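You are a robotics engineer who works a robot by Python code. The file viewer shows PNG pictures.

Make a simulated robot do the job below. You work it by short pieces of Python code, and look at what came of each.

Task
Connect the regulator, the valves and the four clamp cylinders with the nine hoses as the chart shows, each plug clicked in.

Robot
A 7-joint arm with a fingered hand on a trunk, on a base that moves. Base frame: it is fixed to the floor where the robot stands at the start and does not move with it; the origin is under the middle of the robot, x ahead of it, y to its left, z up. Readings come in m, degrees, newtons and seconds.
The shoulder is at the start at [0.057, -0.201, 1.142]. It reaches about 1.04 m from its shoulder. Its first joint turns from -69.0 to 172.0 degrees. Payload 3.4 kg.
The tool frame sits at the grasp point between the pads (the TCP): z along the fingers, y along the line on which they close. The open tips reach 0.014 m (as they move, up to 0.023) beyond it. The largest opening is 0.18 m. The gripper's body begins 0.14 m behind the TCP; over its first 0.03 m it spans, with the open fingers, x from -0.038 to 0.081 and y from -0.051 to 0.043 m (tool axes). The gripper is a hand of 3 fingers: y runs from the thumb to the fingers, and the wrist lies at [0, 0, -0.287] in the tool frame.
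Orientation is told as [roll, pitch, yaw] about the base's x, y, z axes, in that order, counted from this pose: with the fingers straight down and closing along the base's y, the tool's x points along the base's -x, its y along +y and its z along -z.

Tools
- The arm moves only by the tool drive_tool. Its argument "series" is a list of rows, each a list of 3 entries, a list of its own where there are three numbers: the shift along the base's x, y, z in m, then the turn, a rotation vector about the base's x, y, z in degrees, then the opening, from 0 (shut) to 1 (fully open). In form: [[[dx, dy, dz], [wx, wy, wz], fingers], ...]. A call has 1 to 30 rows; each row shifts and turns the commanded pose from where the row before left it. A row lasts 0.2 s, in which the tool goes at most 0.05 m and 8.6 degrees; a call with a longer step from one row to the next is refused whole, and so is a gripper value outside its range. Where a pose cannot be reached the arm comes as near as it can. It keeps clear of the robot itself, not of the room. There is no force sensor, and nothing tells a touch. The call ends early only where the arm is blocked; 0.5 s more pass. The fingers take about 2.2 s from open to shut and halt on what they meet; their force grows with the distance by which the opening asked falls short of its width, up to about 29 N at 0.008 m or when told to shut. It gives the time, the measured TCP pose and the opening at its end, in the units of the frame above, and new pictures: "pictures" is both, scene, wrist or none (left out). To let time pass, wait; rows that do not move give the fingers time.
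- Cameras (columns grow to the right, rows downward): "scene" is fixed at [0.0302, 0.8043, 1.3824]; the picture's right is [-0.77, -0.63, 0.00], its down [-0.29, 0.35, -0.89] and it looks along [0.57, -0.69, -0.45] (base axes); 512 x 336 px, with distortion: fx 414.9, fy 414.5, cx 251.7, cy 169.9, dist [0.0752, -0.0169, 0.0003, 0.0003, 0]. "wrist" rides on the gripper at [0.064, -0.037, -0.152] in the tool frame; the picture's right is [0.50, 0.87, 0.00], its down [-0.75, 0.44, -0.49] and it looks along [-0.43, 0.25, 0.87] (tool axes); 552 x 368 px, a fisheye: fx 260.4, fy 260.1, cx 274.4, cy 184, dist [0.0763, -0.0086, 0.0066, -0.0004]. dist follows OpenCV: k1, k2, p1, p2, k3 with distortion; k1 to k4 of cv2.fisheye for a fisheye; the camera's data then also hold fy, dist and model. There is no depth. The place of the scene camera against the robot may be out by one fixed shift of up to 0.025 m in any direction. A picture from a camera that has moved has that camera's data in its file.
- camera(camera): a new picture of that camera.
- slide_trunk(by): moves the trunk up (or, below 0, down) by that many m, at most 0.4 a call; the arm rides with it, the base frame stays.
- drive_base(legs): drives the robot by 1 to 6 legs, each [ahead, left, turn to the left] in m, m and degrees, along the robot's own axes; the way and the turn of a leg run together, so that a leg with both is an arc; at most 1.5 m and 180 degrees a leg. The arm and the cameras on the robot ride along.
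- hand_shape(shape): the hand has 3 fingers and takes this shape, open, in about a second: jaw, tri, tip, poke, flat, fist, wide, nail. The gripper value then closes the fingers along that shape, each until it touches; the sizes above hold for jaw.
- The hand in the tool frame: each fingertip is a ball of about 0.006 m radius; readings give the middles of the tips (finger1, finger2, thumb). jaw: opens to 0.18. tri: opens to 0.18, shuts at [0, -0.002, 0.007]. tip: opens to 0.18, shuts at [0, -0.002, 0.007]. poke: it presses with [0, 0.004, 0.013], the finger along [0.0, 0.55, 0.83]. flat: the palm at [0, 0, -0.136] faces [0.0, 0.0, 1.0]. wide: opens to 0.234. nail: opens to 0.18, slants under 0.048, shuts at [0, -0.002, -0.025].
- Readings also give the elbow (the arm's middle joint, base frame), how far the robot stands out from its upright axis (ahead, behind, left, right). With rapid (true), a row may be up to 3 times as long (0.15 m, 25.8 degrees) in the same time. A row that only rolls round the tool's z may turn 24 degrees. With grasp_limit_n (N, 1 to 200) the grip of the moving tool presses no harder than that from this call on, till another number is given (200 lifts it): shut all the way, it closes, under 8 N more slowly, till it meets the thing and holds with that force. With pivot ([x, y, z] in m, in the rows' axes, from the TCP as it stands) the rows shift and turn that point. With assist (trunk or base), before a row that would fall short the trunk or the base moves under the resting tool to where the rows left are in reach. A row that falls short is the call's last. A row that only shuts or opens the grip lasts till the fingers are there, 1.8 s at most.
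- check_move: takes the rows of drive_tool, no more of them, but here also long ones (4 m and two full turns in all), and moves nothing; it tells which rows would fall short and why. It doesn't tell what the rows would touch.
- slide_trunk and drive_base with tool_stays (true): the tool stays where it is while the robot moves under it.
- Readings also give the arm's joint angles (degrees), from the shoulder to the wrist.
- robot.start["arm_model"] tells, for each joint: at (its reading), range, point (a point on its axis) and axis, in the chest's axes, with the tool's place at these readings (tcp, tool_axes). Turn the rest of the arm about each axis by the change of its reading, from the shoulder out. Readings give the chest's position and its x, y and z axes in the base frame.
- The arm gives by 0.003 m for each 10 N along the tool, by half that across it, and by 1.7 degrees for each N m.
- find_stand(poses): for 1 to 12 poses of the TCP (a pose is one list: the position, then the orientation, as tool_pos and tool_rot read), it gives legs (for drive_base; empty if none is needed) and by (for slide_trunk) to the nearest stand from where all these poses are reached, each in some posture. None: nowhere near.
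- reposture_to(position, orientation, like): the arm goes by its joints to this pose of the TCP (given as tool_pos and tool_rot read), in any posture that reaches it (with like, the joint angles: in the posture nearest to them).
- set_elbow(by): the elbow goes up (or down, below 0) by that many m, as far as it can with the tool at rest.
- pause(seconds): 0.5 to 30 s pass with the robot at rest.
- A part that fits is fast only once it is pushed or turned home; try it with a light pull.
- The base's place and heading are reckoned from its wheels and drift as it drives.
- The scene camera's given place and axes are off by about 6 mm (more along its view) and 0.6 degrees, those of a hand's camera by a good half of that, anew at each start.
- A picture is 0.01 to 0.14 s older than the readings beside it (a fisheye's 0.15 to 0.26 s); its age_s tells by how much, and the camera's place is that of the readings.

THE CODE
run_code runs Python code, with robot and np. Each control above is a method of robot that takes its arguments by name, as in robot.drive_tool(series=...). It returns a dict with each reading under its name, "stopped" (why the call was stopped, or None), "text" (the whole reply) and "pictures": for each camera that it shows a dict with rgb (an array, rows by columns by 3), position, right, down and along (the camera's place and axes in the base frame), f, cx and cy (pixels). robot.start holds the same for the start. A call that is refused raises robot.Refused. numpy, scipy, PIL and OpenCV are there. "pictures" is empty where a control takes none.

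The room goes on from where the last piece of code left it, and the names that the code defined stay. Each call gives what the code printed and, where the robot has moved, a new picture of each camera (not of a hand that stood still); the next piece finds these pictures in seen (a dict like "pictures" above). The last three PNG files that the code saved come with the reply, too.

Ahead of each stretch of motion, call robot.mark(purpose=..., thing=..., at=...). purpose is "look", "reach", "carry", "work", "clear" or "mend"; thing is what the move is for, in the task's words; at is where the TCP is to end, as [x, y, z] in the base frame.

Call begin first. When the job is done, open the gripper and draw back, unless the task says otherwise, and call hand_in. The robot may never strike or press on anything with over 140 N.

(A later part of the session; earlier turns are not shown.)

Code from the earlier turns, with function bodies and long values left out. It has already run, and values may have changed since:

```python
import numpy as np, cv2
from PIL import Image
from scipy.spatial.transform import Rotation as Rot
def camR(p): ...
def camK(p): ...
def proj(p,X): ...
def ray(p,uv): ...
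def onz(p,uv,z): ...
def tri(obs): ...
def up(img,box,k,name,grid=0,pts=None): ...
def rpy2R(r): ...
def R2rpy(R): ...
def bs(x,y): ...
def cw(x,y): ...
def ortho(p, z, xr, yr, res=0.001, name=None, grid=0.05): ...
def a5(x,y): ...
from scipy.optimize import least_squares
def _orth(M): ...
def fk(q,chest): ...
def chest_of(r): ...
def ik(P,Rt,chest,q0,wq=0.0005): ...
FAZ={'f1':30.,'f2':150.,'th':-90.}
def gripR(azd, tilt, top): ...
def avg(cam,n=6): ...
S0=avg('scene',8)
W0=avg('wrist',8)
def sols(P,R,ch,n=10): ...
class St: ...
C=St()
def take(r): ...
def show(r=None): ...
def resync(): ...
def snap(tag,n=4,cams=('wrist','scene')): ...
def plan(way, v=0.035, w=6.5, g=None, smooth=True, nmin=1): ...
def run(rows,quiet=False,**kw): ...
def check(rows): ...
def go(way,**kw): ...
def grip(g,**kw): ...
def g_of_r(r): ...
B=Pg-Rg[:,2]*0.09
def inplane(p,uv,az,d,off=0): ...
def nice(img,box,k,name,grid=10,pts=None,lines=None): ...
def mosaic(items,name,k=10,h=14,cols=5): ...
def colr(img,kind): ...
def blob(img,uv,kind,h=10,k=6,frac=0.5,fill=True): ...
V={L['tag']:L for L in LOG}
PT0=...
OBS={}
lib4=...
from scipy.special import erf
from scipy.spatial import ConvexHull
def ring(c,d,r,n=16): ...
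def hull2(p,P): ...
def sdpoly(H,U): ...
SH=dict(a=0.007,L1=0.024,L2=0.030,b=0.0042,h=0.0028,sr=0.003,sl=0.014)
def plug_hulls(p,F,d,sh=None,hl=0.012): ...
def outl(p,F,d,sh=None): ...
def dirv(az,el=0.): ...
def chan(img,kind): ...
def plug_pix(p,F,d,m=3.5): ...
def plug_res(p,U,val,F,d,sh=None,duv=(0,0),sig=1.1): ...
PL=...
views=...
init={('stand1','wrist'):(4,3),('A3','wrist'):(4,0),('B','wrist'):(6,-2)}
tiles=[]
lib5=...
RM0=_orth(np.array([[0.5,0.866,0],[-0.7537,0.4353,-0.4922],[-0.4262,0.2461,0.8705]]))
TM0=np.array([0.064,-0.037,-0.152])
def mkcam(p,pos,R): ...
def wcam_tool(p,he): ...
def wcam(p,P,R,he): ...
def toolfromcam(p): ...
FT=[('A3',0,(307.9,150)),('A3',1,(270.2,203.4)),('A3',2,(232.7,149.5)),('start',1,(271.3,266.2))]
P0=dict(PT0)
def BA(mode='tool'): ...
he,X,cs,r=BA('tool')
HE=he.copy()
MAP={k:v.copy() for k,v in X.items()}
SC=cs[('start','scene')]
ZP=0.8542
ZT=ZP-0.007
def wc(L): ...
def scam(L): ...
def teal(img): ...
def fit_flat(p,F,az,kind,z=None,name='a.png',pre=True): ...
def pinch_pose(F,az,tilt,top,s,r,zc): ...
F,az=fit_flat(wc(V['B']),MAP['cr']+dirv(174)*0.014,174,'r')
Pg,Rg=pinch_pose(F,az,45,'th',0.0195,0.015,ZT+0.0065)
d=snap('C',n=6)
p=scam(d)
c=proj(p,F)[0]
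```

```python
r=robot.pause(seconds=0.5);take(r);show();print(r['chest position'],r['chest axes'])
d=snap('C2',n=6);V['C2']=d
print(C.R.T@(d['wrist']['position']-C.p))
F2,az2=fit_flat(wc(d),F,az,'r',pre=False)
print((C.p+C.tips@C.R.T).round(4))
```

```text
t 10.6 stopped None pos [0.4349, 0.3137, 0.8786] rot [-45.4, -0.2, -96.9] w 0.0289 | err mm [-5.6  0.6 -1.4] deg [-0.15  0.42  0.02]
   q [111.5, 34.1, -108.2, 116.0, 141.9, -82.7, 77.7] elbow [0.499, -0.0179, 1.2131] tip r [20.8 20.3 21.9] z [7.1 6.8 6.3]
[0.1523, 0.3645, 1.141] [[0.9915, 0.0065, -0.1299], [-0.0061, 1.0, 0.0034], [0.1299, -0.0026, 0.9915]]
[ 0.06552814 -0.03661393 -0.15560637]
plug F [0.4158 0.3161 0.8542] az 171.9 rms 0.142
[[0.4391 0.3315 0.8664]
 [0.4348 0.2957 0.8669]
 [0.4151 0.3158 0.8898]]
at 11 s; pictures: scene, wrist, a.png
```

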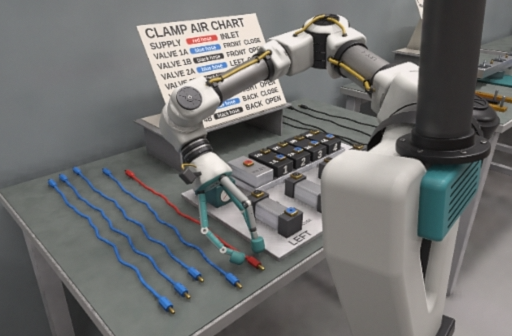

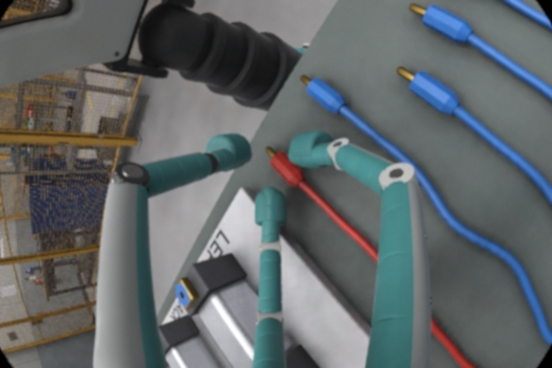

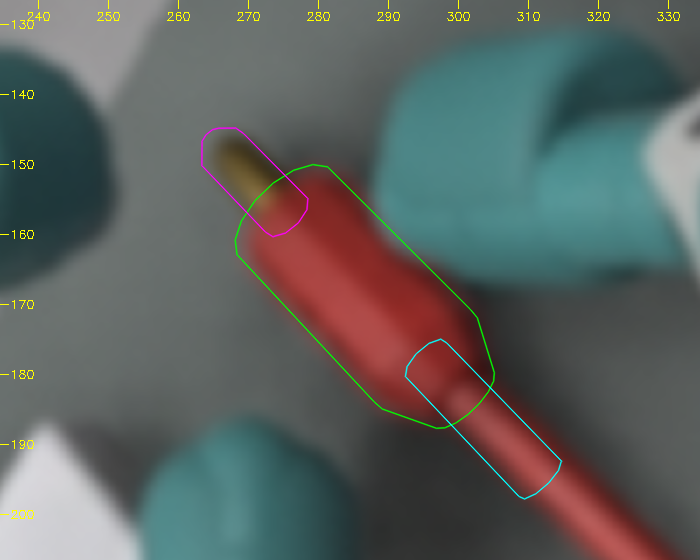

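```python
AZ={'r':173,'b1':171,'b2':173,'b3':173,'b4':173}
def refit_obs(tag,names,p):
    tiles=[]
    for n in names:
        dd=dirv(AZ[n]);F=MAP['c'+n]+dd*0.014;du=np.zeros(2);ch_=chan(p['rgb'],n[0]);bad=cv2.dilate(teal(p['rgb']).astype(np.uint8),np.ones((7,7)))>0
        for it in range(3):
            U=plug_pix(p,F,dd,m=5 if it==0 else 3.5)+np.round(du).astype(int);U=U[(U[:,1]>=0)&(U[:,0]>=0)];U=U[~bad[U[:,1],U[:,0]]];val=ch_[U[:,1],U[:,0]]
            r=least_squares(lambda x:plug_res(p,U,val,F,dd,None,x,sig=2 if it==0 else 1.1),du);du=r.x
        c=proj(p,F-dd*0.014)[0]+du;OBS[(tag,'wrist','c'+n)]=c;print(tag,n,du.round(2),np.std(r.fun).round(3))
        x0,y0=int(c[0])-40,int(c[1])-32
        tiles.append(nice(p['rgb'],(x0,y0,x0+80,y0+64),6,None,0,None,[(L+du,col) for L,col in outl(p,F,dd)]))
    return tiles
# shape fit
items=[(wc(V[t]),n) for t,n in [('B','b1'),('B','b2'),('B','b3'),('C2','b1'),('C2','b2'),('C2','b3'),('B','r')]]
data=[]
for p,n in items:
    dd=dirv(AZ[n]);F=MAP['c'+n]+dd*0.014;U=plug_pix(p,F,dd,4.5);data.append((p,U,chan(p['rgb'],n[0])[U[:,1],U[:,0]],F,n))
def f(x):
    sh=dict(SH);sh.update(a=x[0],L1=x[1],L2=x[2],b=x[3],h=x[4]);out=[]
    for i,(p,U,val,F,n) in enumerate(data):
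        y=x[6+3*i:9+3*i];out.append(plug_res(p,U,val,F,dirv(AZ[n]+y[2]*1000),sh,y[:2]*1000,sig=x[5]*1000))
    return np.concatenate(out)
r=least_squares(f,np.r_[0.007,0.024,0.03,0.0042,0.0028,0.0011,np.zeros(3*len(data))],x_scale=0.001)
print((r.x[:6]*1000).round(2));print((r.x[6:].reshape(-1,3)*1000).round(2))
SH.update(a=r.x[0],L1=r.x[1],L2=r.x[2],b=r.x[3],h=r.x[4])
for i,(p,U,val,F,n) in enumerate(data[3:]): AZ[n]+=r.x[6+3*(i+3)+2]*1000
t1=refit_obs('B',['r','b1','b2','b3'],wc(V['B']));t2=refit_obs('C2',['r','b1','b2','b3'],wc(V['C2']))
Image.fromarray(np.vstack([np.hstack(t1[:3]),np.hstack(t2[:3])])).save('a.png')
p=wc(V['C2']);OBS[('C2','wrist','LC')]=blob(p['rgb'],proj(p,MAP['LC'])[0],'b',h=18)[0];print(OBS[('C2','wrist','LC')],proj(p,MAP['LC']))
OBS[('C2','wrist','cor')]=np.array([241.2,186.0])
he,X,cs,r=BA('cam');he,X,cs,r=BA('tool')
```

```text
[ 83.77  62.28 128.83  51.88 -52.08  14.89]
[[ -19.74  -11.27    0.17]
 [ -32.05  -31.06   -8.83]
 [ -33.55  -16.22    1.65]
 [  -4.44  -19.95   12.68]
 [-106.22 -107.65   -7.94]
 [-139.82  -56.55    3.16]
 [ -17.56  -14.91   -0.66]]
B r [-36.69  15.69] 1.457
B b1 [  0.13 -33.7 ] 0.874
B b2 [  2.63 -27.41] 1.631
B b3 [-7.26 -4.41] 1.486
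C2 r [-76.55   3.58] 1.035
C2 b1 [-31.03 -46.95] 1.521
C2 b2 [-37.44  -9.3 ] 0.0
C2 b3 [-28.58  10.68] 0.0
[181.49524791 294.55423819] [[179.33743517 296.42372583]]
cam cost 1205.4870517923869 n 98
he [ 5.1 -3.  -0.9] [-0.96  0.17 -0.05] sd [0.8 0.8 1.2] [0.21 0.19 0.2 ]
sc [ 13.5  -6.2 -15.6] [ 0.47 -0.33 -0.35] so [ 0.007   0.0106 -0.0094]
A3 [-2.9  1.   0.9] [ 0.18 -0.03  0.04]
B [-2.  -1.6 -4.7] [0.06 0.05 0.02]
C2 [ 9.8 11.6  0.1] [-1.73 -0.19  0.1 ]
stand1 [ 1.2 -2.6  1. ] [-0.74 -0.03  0.01]
start [0.  0.  0.1] [ 0.35  0.23 -0.02]
SUP [0.6622 0.1968 0.9264]; INL [0.6387 0.0875 0.9163]; LC [0.4351 0.1986 0.9097]; BC [0.4166 0.074  0.9095]; FC [ 0.3981 -0.0502  0.9097]; RC [ 0.38   -0.1742  0.9094]; 1A [0.5965 0.0096 0.9157]; 2A [ 0.5865 -0.0565  0.9157]; 3A [ 0.5766 -0.1226  0.9157]; 4A [ 0.5667 -0.1886  0.9157]; cr [0.4084 0.3035 0.877 ]; cb1 [0.4257 0.3977 0.8769]; cb2 [0.4935 0.4142 0.8763]; cb3 [0.4891 0.4431 0.8755]; cb4 [0.4772 0.4924 0.8762]; cor [0.4028 0.2836 0.8577]; cor2 [0.7295 0.2361 0.858 ]; 
tool cost 1212.3733600618898 n 98
he [ 5.1 -3.  -1. ] [-0.96  0.19 -0.07] sd [0.8 0.8 1.2] [0.21 0.19 0.2 ]
sc [ 10.8  -5.2 -15.4] [ 0.47 -0.34 -0.35] so [ 0.004   0.0097 -0.0092]
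A3 [-3.2  0.5  0.8] [ 0.17 -0.03  0.05]
B [-1.9 -1.  -7.3] [ 0.07  0.04 -0.05]
C2 [11.3 11.8  0.1] [-1.6  -0.2   0.13]
stand1 [ 1.2 -2.6  1. ] [-0.72 -0.03  0.04]
start [0.  0.  0.2] [ 0.33  0.2  -0.02]
SUP [0.6626 0.195  0.9246]; INL [0.6389 0.0853 0.9145]; LC [0.4343 0.1969 0.9078]; BC [0.4158 0.0717 0.9076]; FC [ 0.3973 -0.0531  0.9078]; RC [ 0.379  -0.1775  0.9076]; 1A [0.5966 0.007  0.9139]; 2A [ 0.5865 -0.0593  0.9139]; 3A [ 0.5765 -0.1257  0.9139]; 4A [ 0.5666 -0.1921  0.9139]; cr [0.4074 0.3022 0.8749]; cb1 [0.4247 0.3968 0.8749]; cb2 [0.493  0.4133 0.8742]; cb3 [0.4886 0.4423 0.8735]; cb4 [0.4766 0.492  0.8742]; cor [0.4019 0.2822 0.8557]; cor2 [0.7303 0.2347 0.856 ];
at 11 s; pictures: a.png
```

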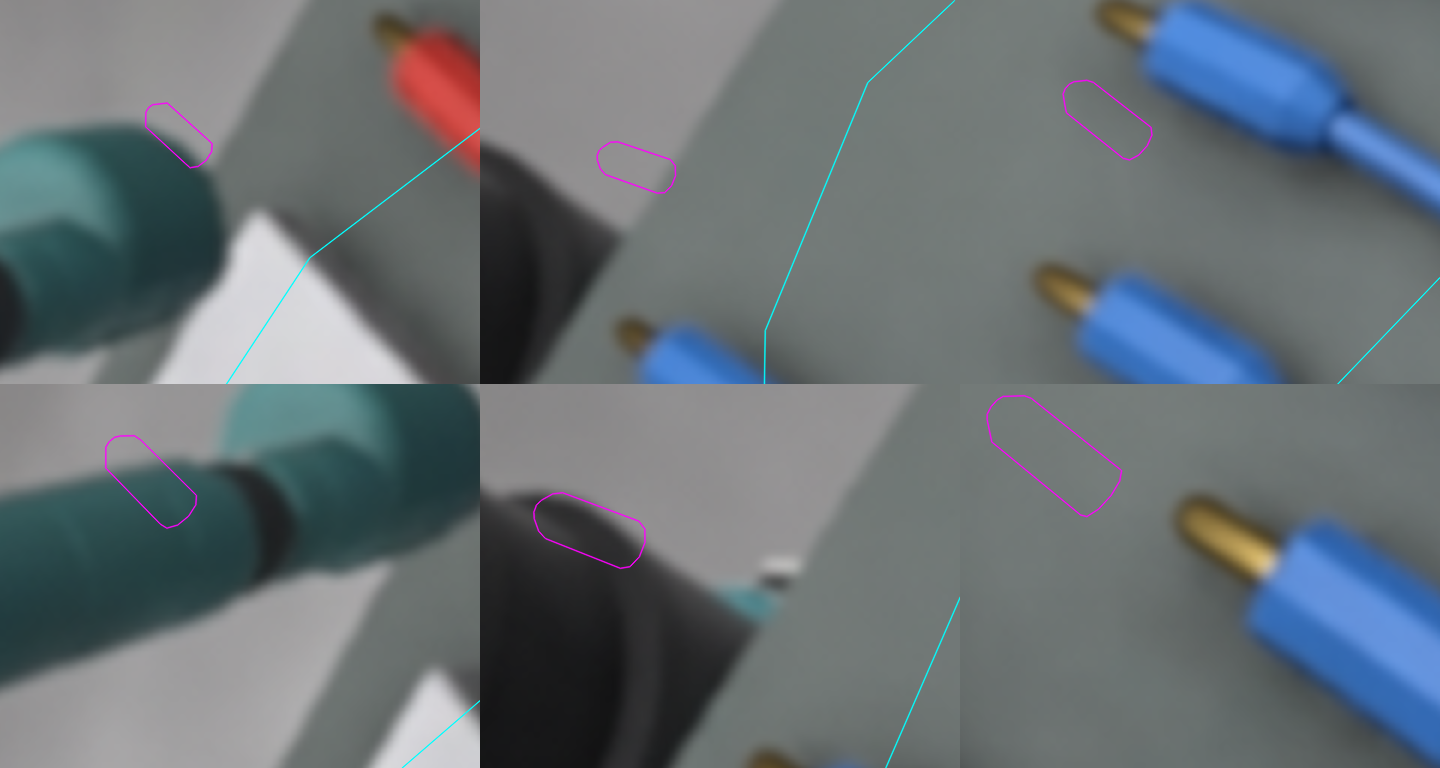

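```python
def plug_res(p,U,val,F,d,sh=None,duv=(0,0),sig=1.1):
    body,hose,stem=plug_hulls(p,F,d,sh);Uf=U-np.array(duv,float)
    m=0.5+0.5*erf(np.maximum(sdpoly(body,Uf),sdpoly(hose,Uf))/sig/1.414)
    A=np.c_[m,np.ones(len(m))];c=np.linalg.lstsq(A,val,rcond=None)[0]
    return (A@c-val)/max(np.percentile(val,90)-np.percentile(val,10),5)
SH.update(a=0.007,L1=0.024,L2=0.030,b=0.0042,h=0.0028);AZ={'r':173,'b1':171,'b2':173,'b3':173,'b4':173}
x0=np.r_[0.007,0.024,0.03,0.0042,0.0028,0.0011,np.zeros(3*len(data))];bd=np.r_[0.002,0.005,0.004,0.002,0.001,0.0008,np.tile([0.005,0.005,0.008],len(data))]
r=least_squares(f,x0,x_scale=0.001,bounds=(x0-bd,x0+bd))
print((r.x[:6]*1000).round(2));print((r.x[6:].reshape(-1,3)*1000).round(2))
SH.update(a=r.x[0],L1=r.x[1],L2=r.x[2],b=r.x[3],h=r.x[4])
for i,(p,U,val,F,n) in enumerate(data[3:]): AZ[n]+=r.x[6+3*(i+3)+2]*1000
t1=refit_obs('B',['r','b1','b2','b3'],wc(V['B']));t2=refit_obs('C2',['r','b1','b2','b3'],wc(V['C2']))
Image.fromarray(np.vstack([np.hstack(t1[:3]),np.hstack(t2[:3])])).save('a.png')
p=wc(V['C2']);nice(p['rgb'],(160,170,280,330),7,'b.png',10,[OBS[('C2','wrist','LC')],OBS[('C2','wrist','cor')]])
he,X,cs,r=BA('cam');he,X,cs,r=BA('tool')
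```

```text
[ 6.77 21.79 27.49  4.    2.72  1.65]
[[ 0.17  0.31 -1.07]
 [ 0.26 -0.04 -1.9 ]
 [ 0.13 -0.14 -2.28]
 [-0.14  2.42 -1.27]
 [-3.21  2.25 -2.45]
 [-3.2   4.12 -2.57]
 [ 0.47  0.91  0.11]]
B r [0.52 0.94] 0.076
B b1 [0.01 0.52] 0.068
B b2 [-0.09  0.37] 0.078
B b3 [-0.24  0.33] 0.079
C2 r [1.33 1.28] 0.103
C2 b1 [-0.4   2.81] 0.088
C2 b2 [-3.83  3.02] 0.091
C2 b3 [-3.77  4.82] 0.103
cam cost 17.045545976456616 n 98
he [ 3.7  0.5 -0.7] [0.01 0.41 0.1 ] sd [0.7 0.6 0.9] [0.13 0.15 0.18]
sc [ -4.1   0.6 -11.5] [-0.07  0.11  0.3 ] so [ 0.0018  0.0055 -0.0002]
A3 [ 0.3  0.1 -0.6] [-0.02  0.01 -0.03]
B [-0.1 -1.4 -0.1] [-0.07  0.04  0.03]
C2 [0.3 0.4 1.1] [ 0.03  0.02 -0.12]
stand1 [-0.6  0.6  0.1] [-0.    0.04  0.05]
start [ 0.   0.  -0.4] [ 0.06  0.   -0.  ]
SUP [0.6645 0.1909 0.9189]; INL [0.6398 0.0796 0.9114]; LC [0.4288 0.1925 0.9087]; BC [0.4119 0.065  0.9088]; FC [ 0.3952 -0.0624  0.9088]; RC [ 0.3784 -0.1898  0.9088]; 1A [5.970e-01 9.000e-04 9.135e-01]; 2A [ 0.5877 -0.0674  0.9135]; 3A [ 0.5784 -0.1356  0.9135]; 4A [ 0.5691 -0.2039  0.9135]; cr [0.4293 0.3138 0.8514]; cb1 [0.431  0.3756 0.8517]; cb2 [0.4957 0.4083 0.8518]; cb3 [0.4839 0.4518 0.8517]; cb4 [0.4787 0.4906 0.8517]; cor [0.3958 0.2761 0.8528]; cor2 [0.7293 0.2317 0.8528]; 
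tool cost 19.028478781693444 n 98
he [ 3.9  0.3 -1.2] [0.03 0.44 0.07] sd [0.7 0.6 0.9] [0.13 0.15 0.18]
sc [ -6.3   0.5 -10.7] [-0.07  0.12  0.34] so [-0.0008  0.005   0.0005]
A3 [-0.1 -0.8 -0.5] [-0.06  0.04 -0.  ]
B [-0.4 -0.7 -1.3] [-0.05 -0.   -0.09]
C2 [1.1 0.8 2.2] [ 0.04  0.02 -0.05]
stand1 [-0.4  0.6  0.1] [0.01 0.03 0.07]
start [-0.   0.   0.1] [ 0.07 -0.02 -0.  ]
SUP [0.6641 0.1899 0.9188]; INL [0.6393 0.0785 0.9113]; LC [0.4279 0.1913 0.9086]; BC [0.4111 0.0637 0.9087]; FC [ 0.3944 -0.0639  0.9087]; RC [ 0.3776 -0.1916  0.9087]; 1A [ 5.965e-01 -4.000e-04  9.134e-01]; 2A [ 0.5872 -0.0688  0.9134]; 3A [ 0.578  -0.1372  0.9135]; 4A [ 0.5687 -0.2055  0.9134]; cr [0.4283 0.3129 0.851 ]; cb1 [0.43   0.3749 0.8513]; cb2 [0.4949 0.4076 0.8514]; cb3 [0.483  0.4512 0.8514]; cb4 [0.4777 0.4901 0.8513]; cor [0.3947 0.2751 0.8526]; cor2 [0.729  0.2309 0.8526];
at 11 s; pictures: a.png, b.png
```

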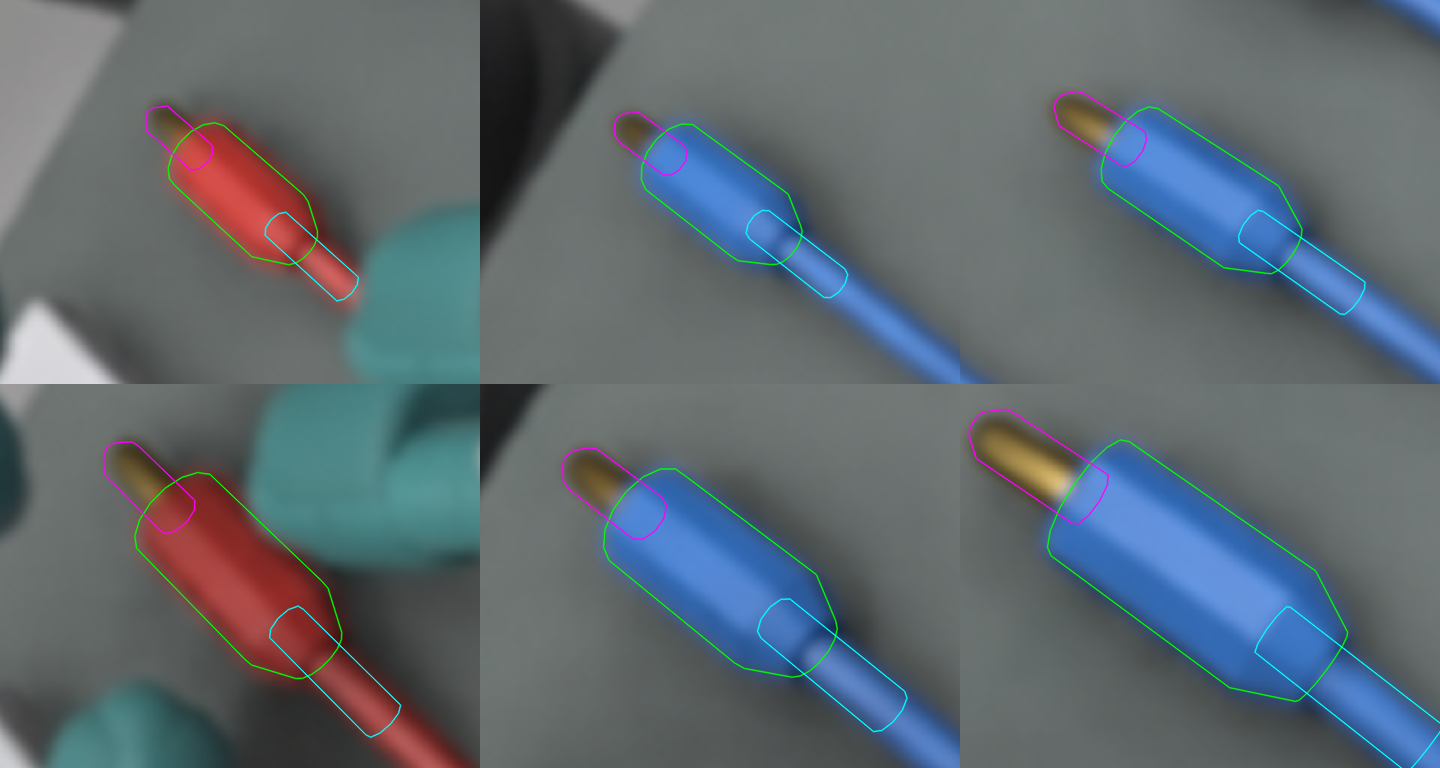

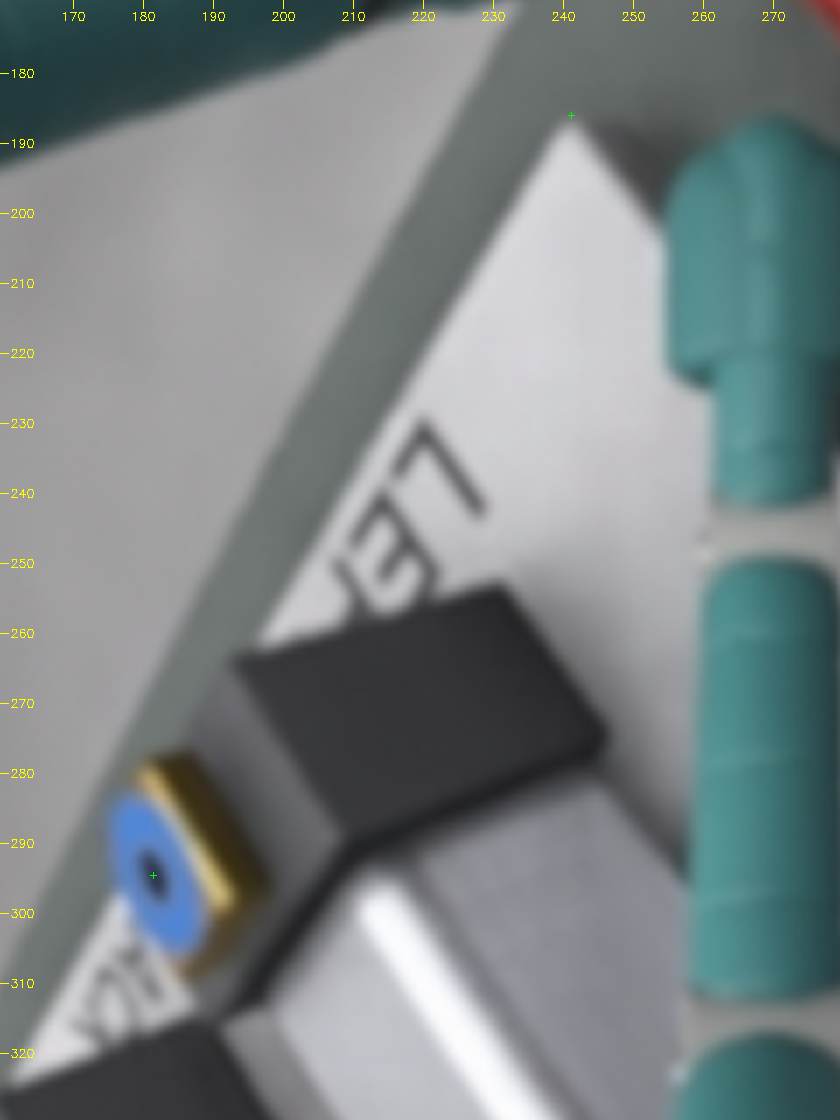

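```python
HE=he.copy();MAP={k:v.copy() for k,v in X.items()};SC=cs[('start','scene')];ZP=0.8513;ZT=ZP-0.0063
def tool_of(cam):
    t=wcam_tool(cam,HE);R=camR(cam).T@camR(t);return cam['position']-R@t['position'],R
Pt,Rt=tool_of(cs[('C2','wrist')]);print(Pt,R2rpy(Rt))
az=AZ['r'];F=MAP['cr']+dirv(az)*0.014
Pg,Rg=pinch_pose(F,az,45,'th',0.018,0.015,ZP)
dP=Pg+[0,0,0.0045]-Pt;print(dP)
go([(C.cp+dP,None,g_of_r(0.019))],v=0.007,nmin=3)
d=snap('D',n=6);V['D']=d;print(C.R.T@(d['wrist']['position']-C.p))
p=wc(d);nice(p['rgb'],(205,95,345,235),7,'b.png',10,None,outl(p,F,dirv(az)))
p=scam(d);c=proj(p,F)[0];nice(p['rgb'],(c[0]-70,c[1]-70,c[0]+40,c[1]+30),9,'c.png',10,proj(p,C.p+C.tips@C.R.T),outl(p,F,dirv(az)))
```

```text
[0.436021   0.31451231 0.88075797] [-45.42526093  -0.15780349 -96.94690388]
[-0.00411834 -0.00207612 -0.01470492]
t 12.0 stopped None pos [0.4338, 0.3127, 0.8643] rot [-45.4, -0.1, -96.8] w 0.026 | err mm [-2.6  1.6 -0.9] deg [-0.05  0.41  0.12]
   q [110.1, 34.2, -108.9, 116.4, 140.3, -81.7, 77.4] elbow [0.5005, -0.0209, 1.2026] tip r [19.7 19.6 20. ] z [6.1 7.4 7.6]
[ 0.06410312 -0.03631327 -0.15303799]
at 12 s; pictures: scene, wrist, b.png, c.png
```

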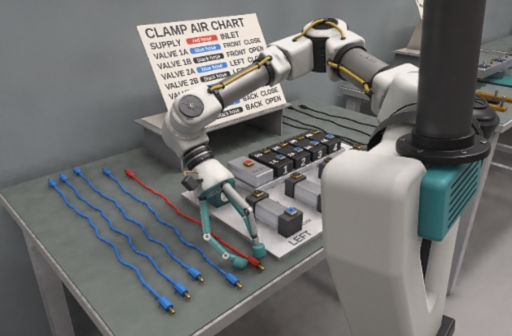

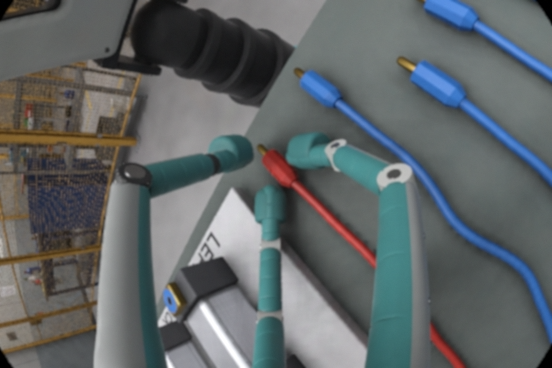

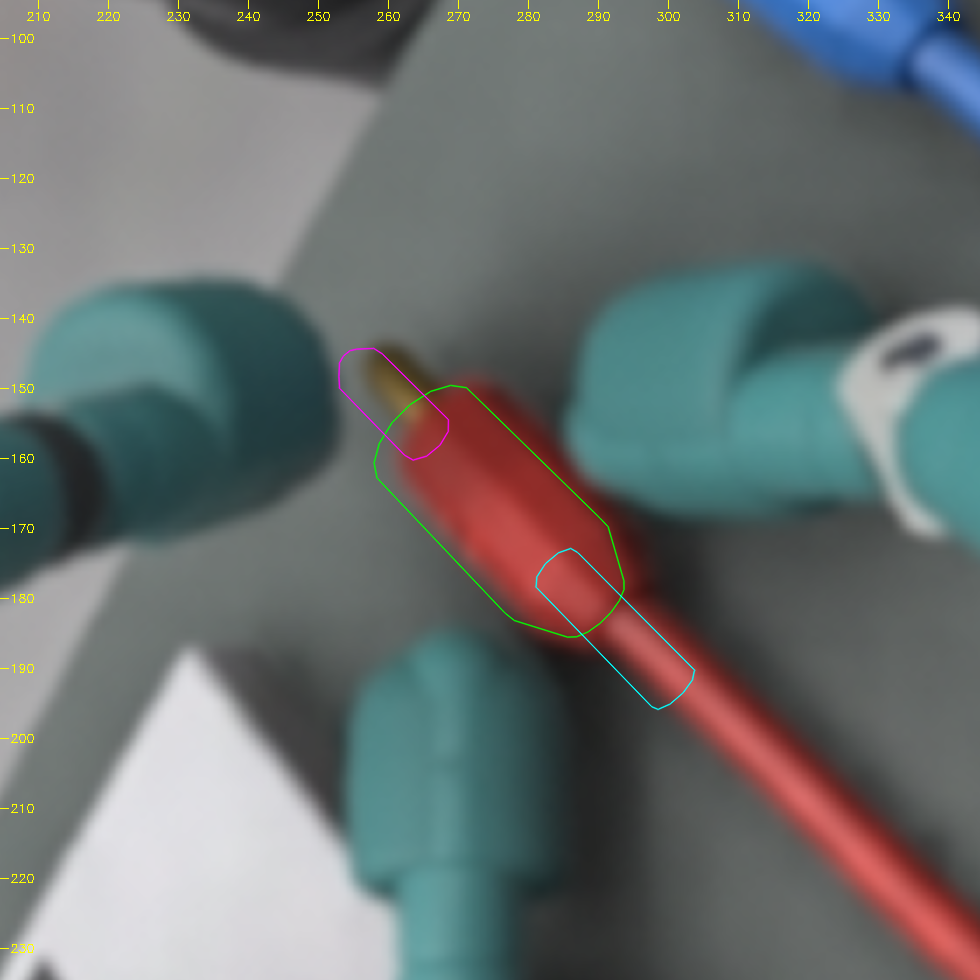

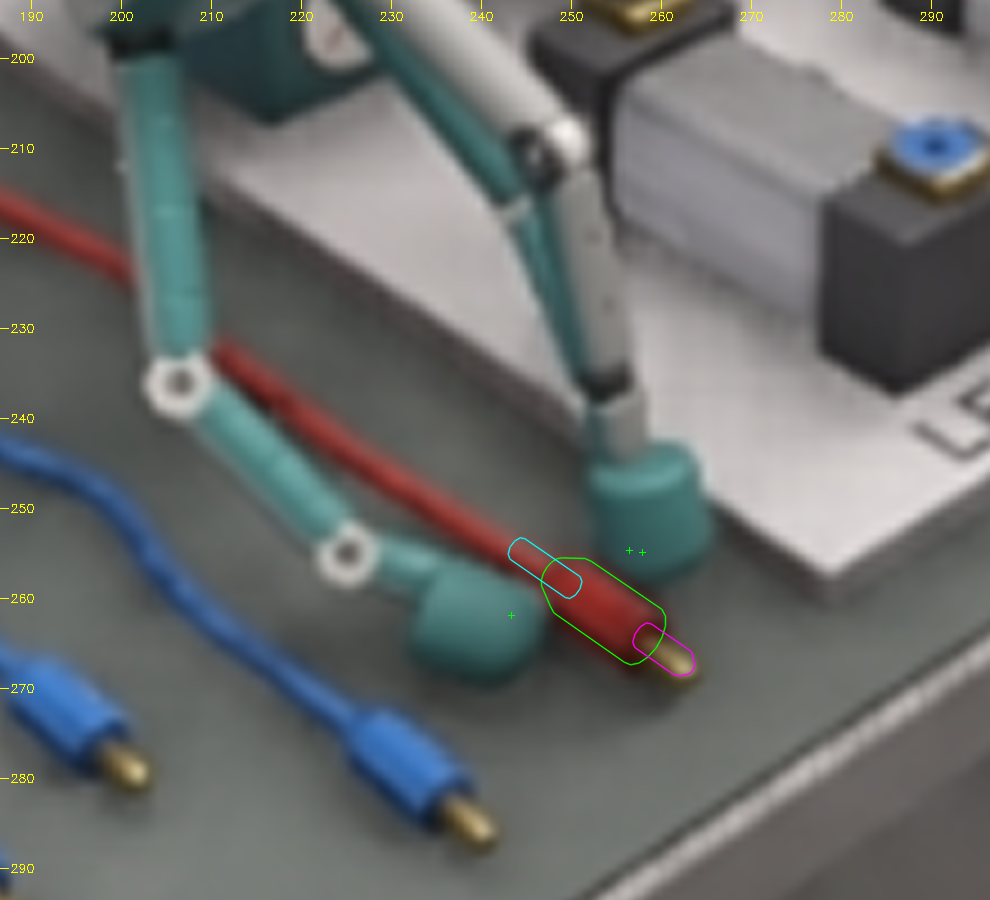

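```python
def prior_pose(L):
    P2,R2=toolfromcam(L['wrist']);return 0.5*(P2+L['p']),_orth(R2+L['R'])
def locate(L,obs,sp=0.0012,sr=0.0025,quiet=False):
    P,R=prior_pose(L)
    def f(x):
        c=wcam(L['wrist'],P+x[:3],Rot.from_rotvec(x[3:]).as_matrix()@R,HE)
        return np.r_[np.concatenate([(proj(c,MAP[n])[0]-uv)/0.4 for n,uv in obs.items()]),x[:3]/sp,x[3:]/sr]
    r=least_squares(f,np.zeros(6),x_scale=0.001,loss='soft_l1',f_scale=2);x=r.x
    L['P']=P+x[:3];L['Rt']=Rot.from_rotvec(x[3:]).as_matrix()@R
    if not quiet: print('located',L['P'].round(4),'vs reading',((L['P']-L['p'])*1000).round(1),np.degrees(x[3:]).round(2),'res',{n:(r.fun[2*i:2*i+2]*0.4).round(1).tolist() for i,n in enumerate(obs)})
    return L['P'],L['Rt']
def wc(L):
    P,R=(L['P'],L['Rt']) if 'P' in L else prior_pose(L)
    return wcam(L['wrist'],P,R,HE)
t2=refit_obs('D',['r','b1','b2'],wc(d))
p=wc(d);OBS[('D','wrist','LC')]=blob(p['rgb'],proj(p,MAP['LC'])[0],'b',h=18)[0];OBS[('D','wrist','cor')]=np.array([231.6,186.3])
Pt,Rt=locate(d,{k[2]:v for k,v in OBS.items() if k[0]=='D'})
print((Pt+C.tips@Rt.T).round(4),'table',ZT)
print('commanded move',dP,'seen',Pt-tool_of(cs[('C2','wrist')])[0])
```

```text
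D r [ 3.03 -0.06] 0.125
D b1 [2.06 0.21] 0.093
D b2 [0.36 0.14] 0.096
located [0.4336 0.3125 0.8668] vs reading [-0.2 -0.2  2.5] [-0.08 -0.   -0.14] res {'cr': [-0.4, -0.4], 'cb1': [0.1, 0.1], 'cb2': [0.2, 0.1], 'LC': [-0.2, 0.0], 'cor': [0.2, 0.0]}
[[0.4381 0.3292 0.8556]
 [0.4331 0.2954 0.8546]
 [0.4143 0.3149 0.8757]] table 0.845
commanded move [-0.00411834 -0.00207612 -0.01470492] seen [-0.00241626 -0.00203455 -0.0140076 ]
at 12 s; pictures: none, as the robot has not moved
```

```python
def look(tag,plugs,ports=(),show_=True,F=None,az=None):
    d=snap(tag,n=5);V[tag]=d;p=wc(d);refit_obs(tag,plugs,p)
    for n in ports: OBS[(tag,'wrist',n)]=blob(p['rgb'],proj(p,MAP[n])[0],'r' if n in('SUP','INL') else 'b',h=18)[0]
    Pt,Rt=locate(d,{k[2]:v for k,v in OBS.items() if k[0]==tag})
    print((Pt+C.tips@Rt.T).round(4))
    if show_:
        p=wc(d);nice(p['rgb'],(205,95,345,235),7,'b.png',10,None,outl(p,F,dirv(az)))
        p=scam(d);c=proj(p,F)[0];nice(p['rgb'],(c[0]-70,c[1]-70,c[0]+40,c[1]+30),9,'c.png',10,proj(p,Pt+C.tips@Rt.T),outl(p,F,dirv(az)))
    return d
go([(C.cp+[-0.002,0.0,-0.0038],None)],v=0.003,nmin=2)
d=look('E',['r','b1','b2'],['LC'],F=F,az=az);print(C.tips)
```

```text
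t 12.8 stopped None pos [0.432, 0.3133, 0.8604] rot [-45.4, -0.1, -96.8] w 0.026 | err mm [-2.4  2.2 -1. ] deg [-0.05  0.41  0.12]
   q [109.7, 34.0, -109.1, 116.6, 139.9, -81.2, 77.5] elbow [0.5016, -0.0238, 1.201] tip r [19.7 19.6 20. ] z [6.1 7.4 7.6]
E r [2.93 0.8 ] 0.136
E b1 [1.74 0.8 ] 0.086
E b2 [0.09 0.73] 0.094
located [0.4319 0.3138 0.8631] vs reading [-0.1  0.5  2.7] [-0.04  0.03 -0.18] res {'cr': [-0.6, -0.6], 'cb1': [0.1, 0.2], 'cb2': [0.3, 0.2], 'LC': [0.0, 0.0]}
[[0.4363 0.3306 0.8519]
 [0.4314 0.2967 0.8509]
 [0.4126 0.3162 0.872 ]]
[[ 0.0172  0.0096  0.0061]
 [-0.017   0.0098  0.0074]
 [ 0.     -0.02    0.0076]]
at 13 s; pictures: scene, wrist, b.png, c.png
```

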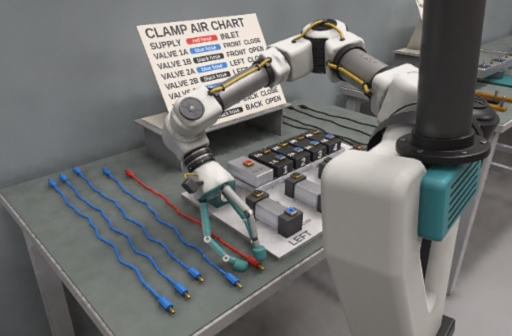

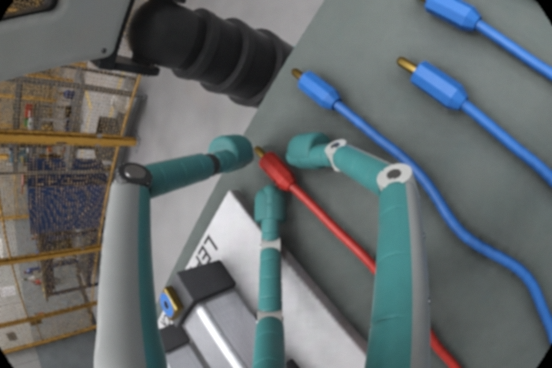

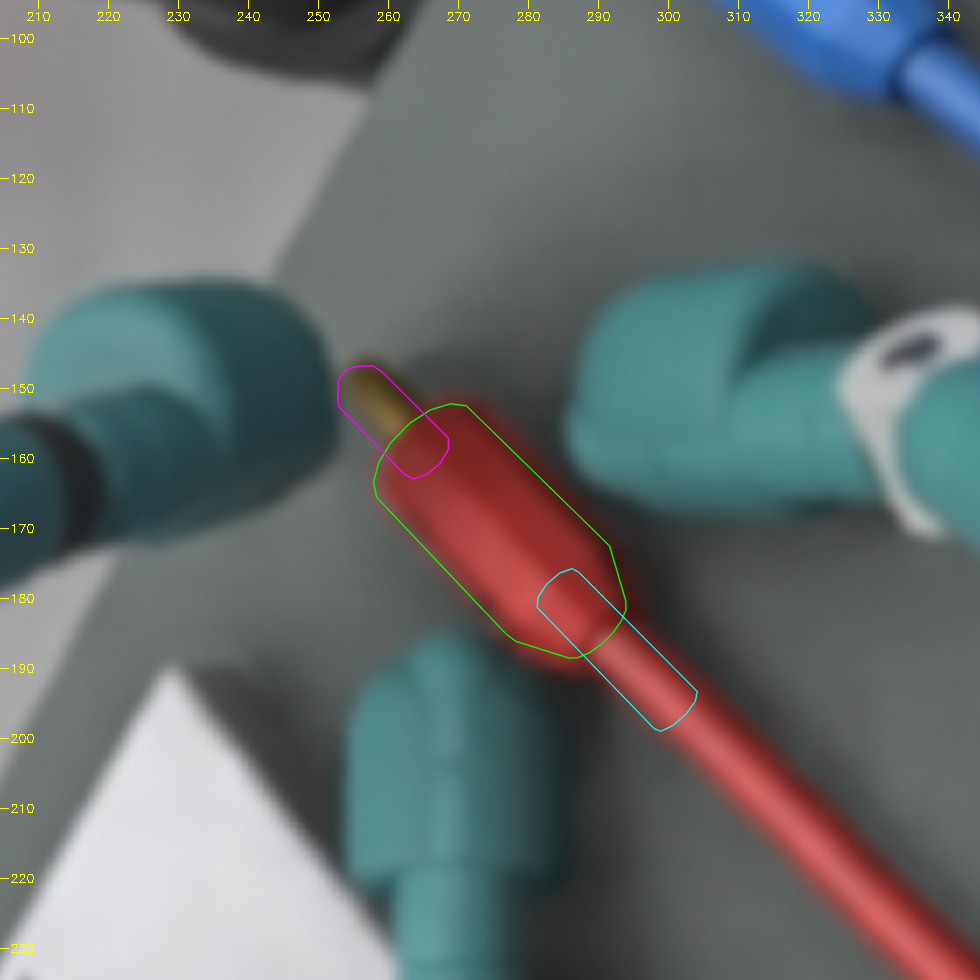

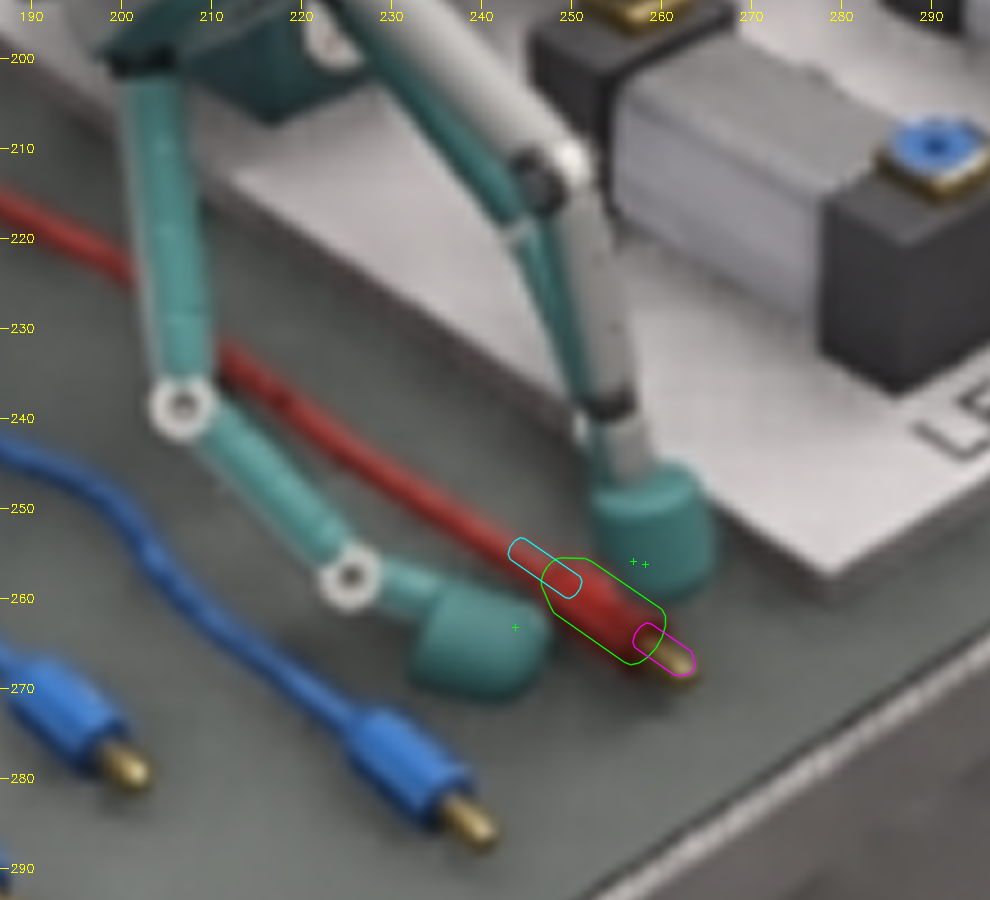

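```python
rows=[[[0,0,-0.0007],[0,0,0],g_of_r(rr)] for rr in (0.0175,0.016,0.014)]+[[[0,0,0],[0,0,0],g_of_r(0.0105)]]
run(rows)
d=look('F',['b1','b2'],['LC'],F=F,az=az);print(C.tips)
```

```text
t 14.5 stopped None pos [0.4327, 0.3134, 0.8587] rot [-45.4, -0.1, -96.8] w 0.0134 | err mm [-1.7  2.3 -0.6] deg [-0.05  0.41  0.12]
   q [110.4, 33.7, -110.1, 116.5, 140.3, -80.7, 76.9] elbow [0.4996, -0.0193, 1.2057] tip r [10.7  8.8  1.9] z [6.3 5.5 1.6]
F b1 [2.43 1.67] 0.09
F b2 [1.17 1.97] 0.096
located [0.4309 0.3143 0.8615] vs reading [-1.8  0.9  2.8] [-0.19 -0.12 -0.57] res {'cb1': [0.1, 0.7], 'cb2': [0.2, -0.2], 'LC': [-0.7, -0.6]}
[[0.4291 0.3251 0.8558]
 [0.4273 0.306  0.8563]
 [0.4284 0.3144 0.8617]]
[[ 0.0105  0.0018  0.0063]
 [-0.0086  0.002   0.0055]
 [-0.0002 -0.0019  0.0016]]
at 15 s; pictures: scene, wrist, b.png, c.png
```

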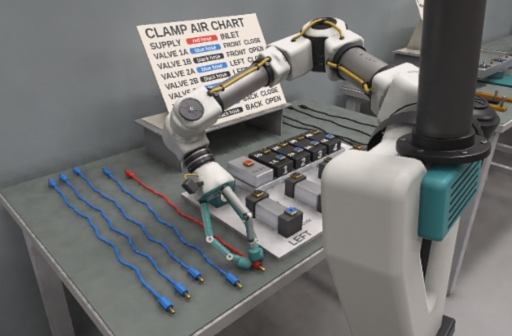

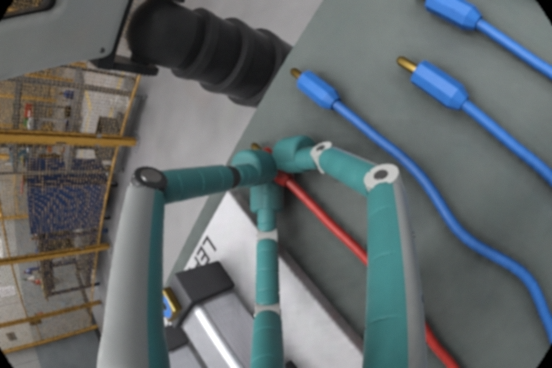

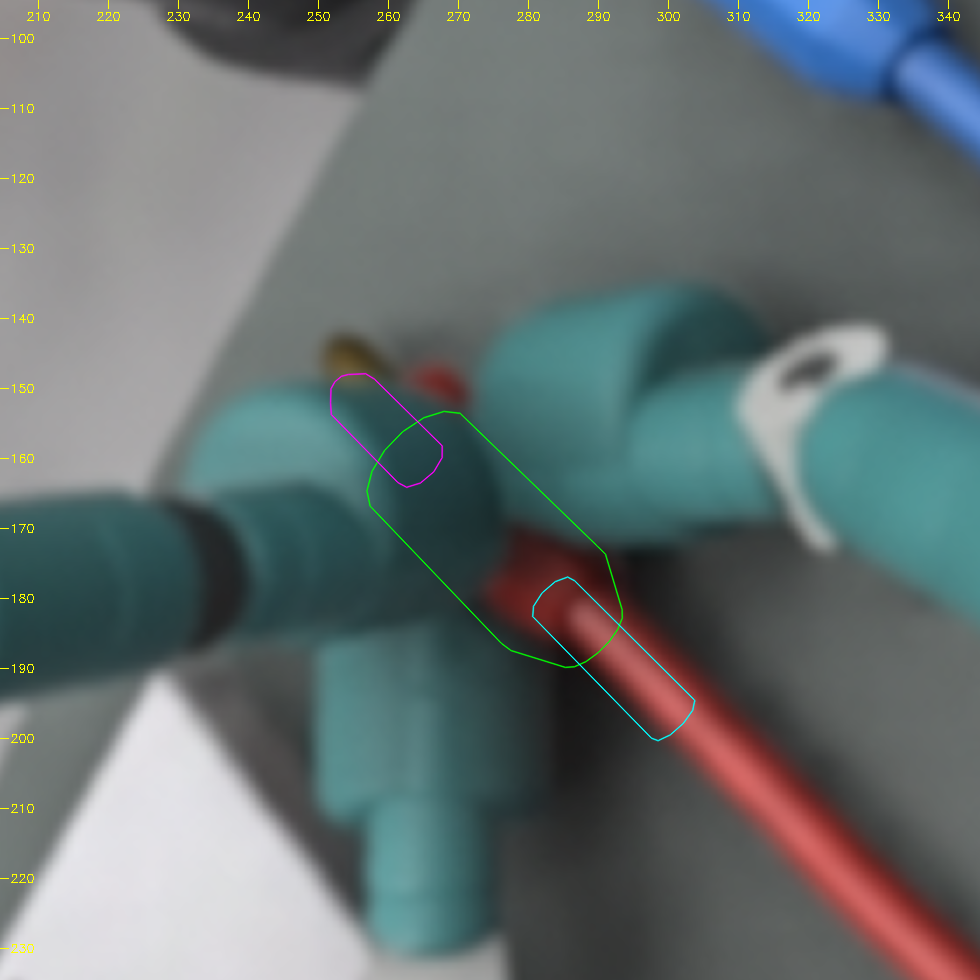

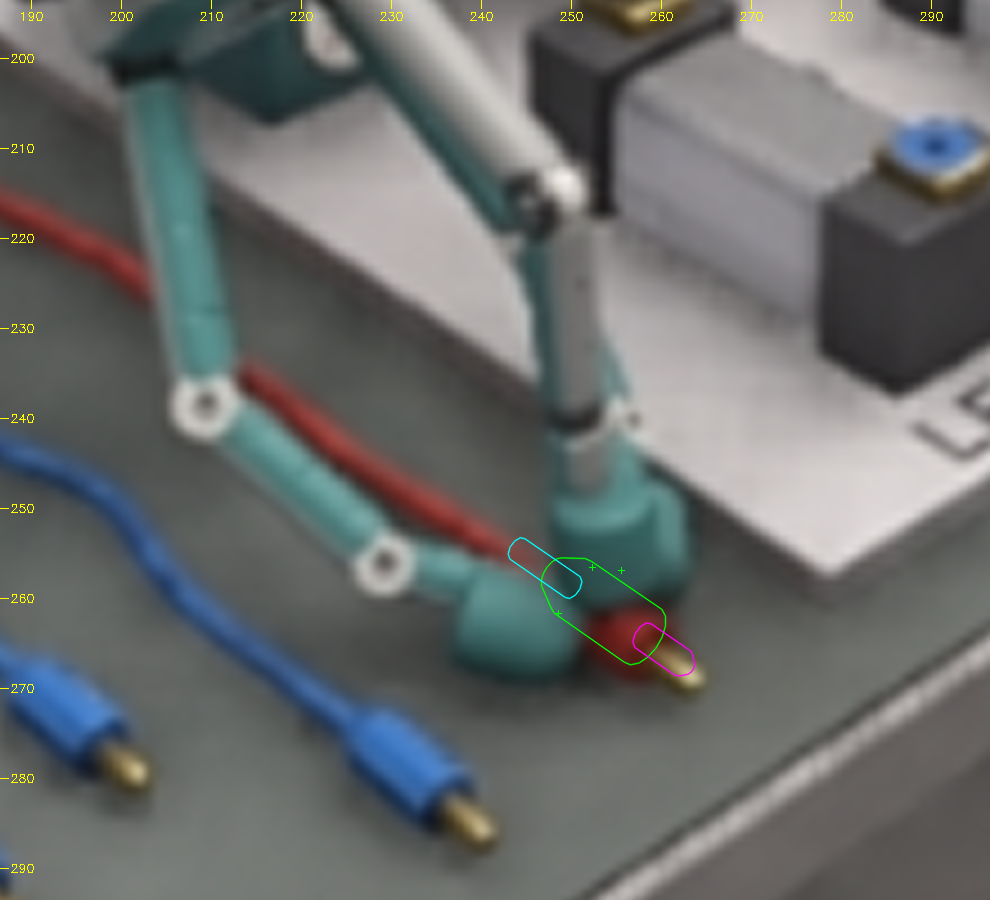

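```python
r=robot.pause(seconds=0.5);take(r);show()
d=look('F2',['b1','b2'],['LC'],F=F,az=az);print(C.tips)
p=wc(d);nice(p['rgb'],(205,95,345,235),7,'b.png',10,proj(wcam_tool(p,HE),C.tips),outl(p,F,dirv(az)))
```

```text
t 15.0 stopped None pos [0.4327, 0.3134, 0.8587] rot [-45.4, -0.1, -96.8] w 0.0133 | err mm [-1.7  2.3 -0.6] deg [-0.05  0.41  0.12]
   q [110.4, 33.7, -110.1, 116.5, 140.3, -80.7, 76.9] elbow [0.4996, -0.0193, 1.2057] tip r [10.7  8.8  1.9] z [6.3 5.5 1.6]
F2 b1 [2.37 1.58] 0.093
F2 b2 [1.1  1.86] 0.097
located [0.431  0.3143 0.8615] vs reading [-1.7  0.9  2.8] [-0.19 -0.12 -0.59] res {'cb1': [0.1, 0.7], 'cb2': [0.2, -0.2], 'LC': [-0.7, -0.6]}
[[0.4291 0.3251 0.8558]
 [0.4274 0.306  0.8563]
 [0.4285 0.3144 0.8617]]
[[ 0.0105  0.0018  0.0063]
 [-0.0086  0.002   0.0055]
 [-0.0002 -0.0019  0.0016]]
at 15 s; pictures: scene, wrist, c.png, b.png
```

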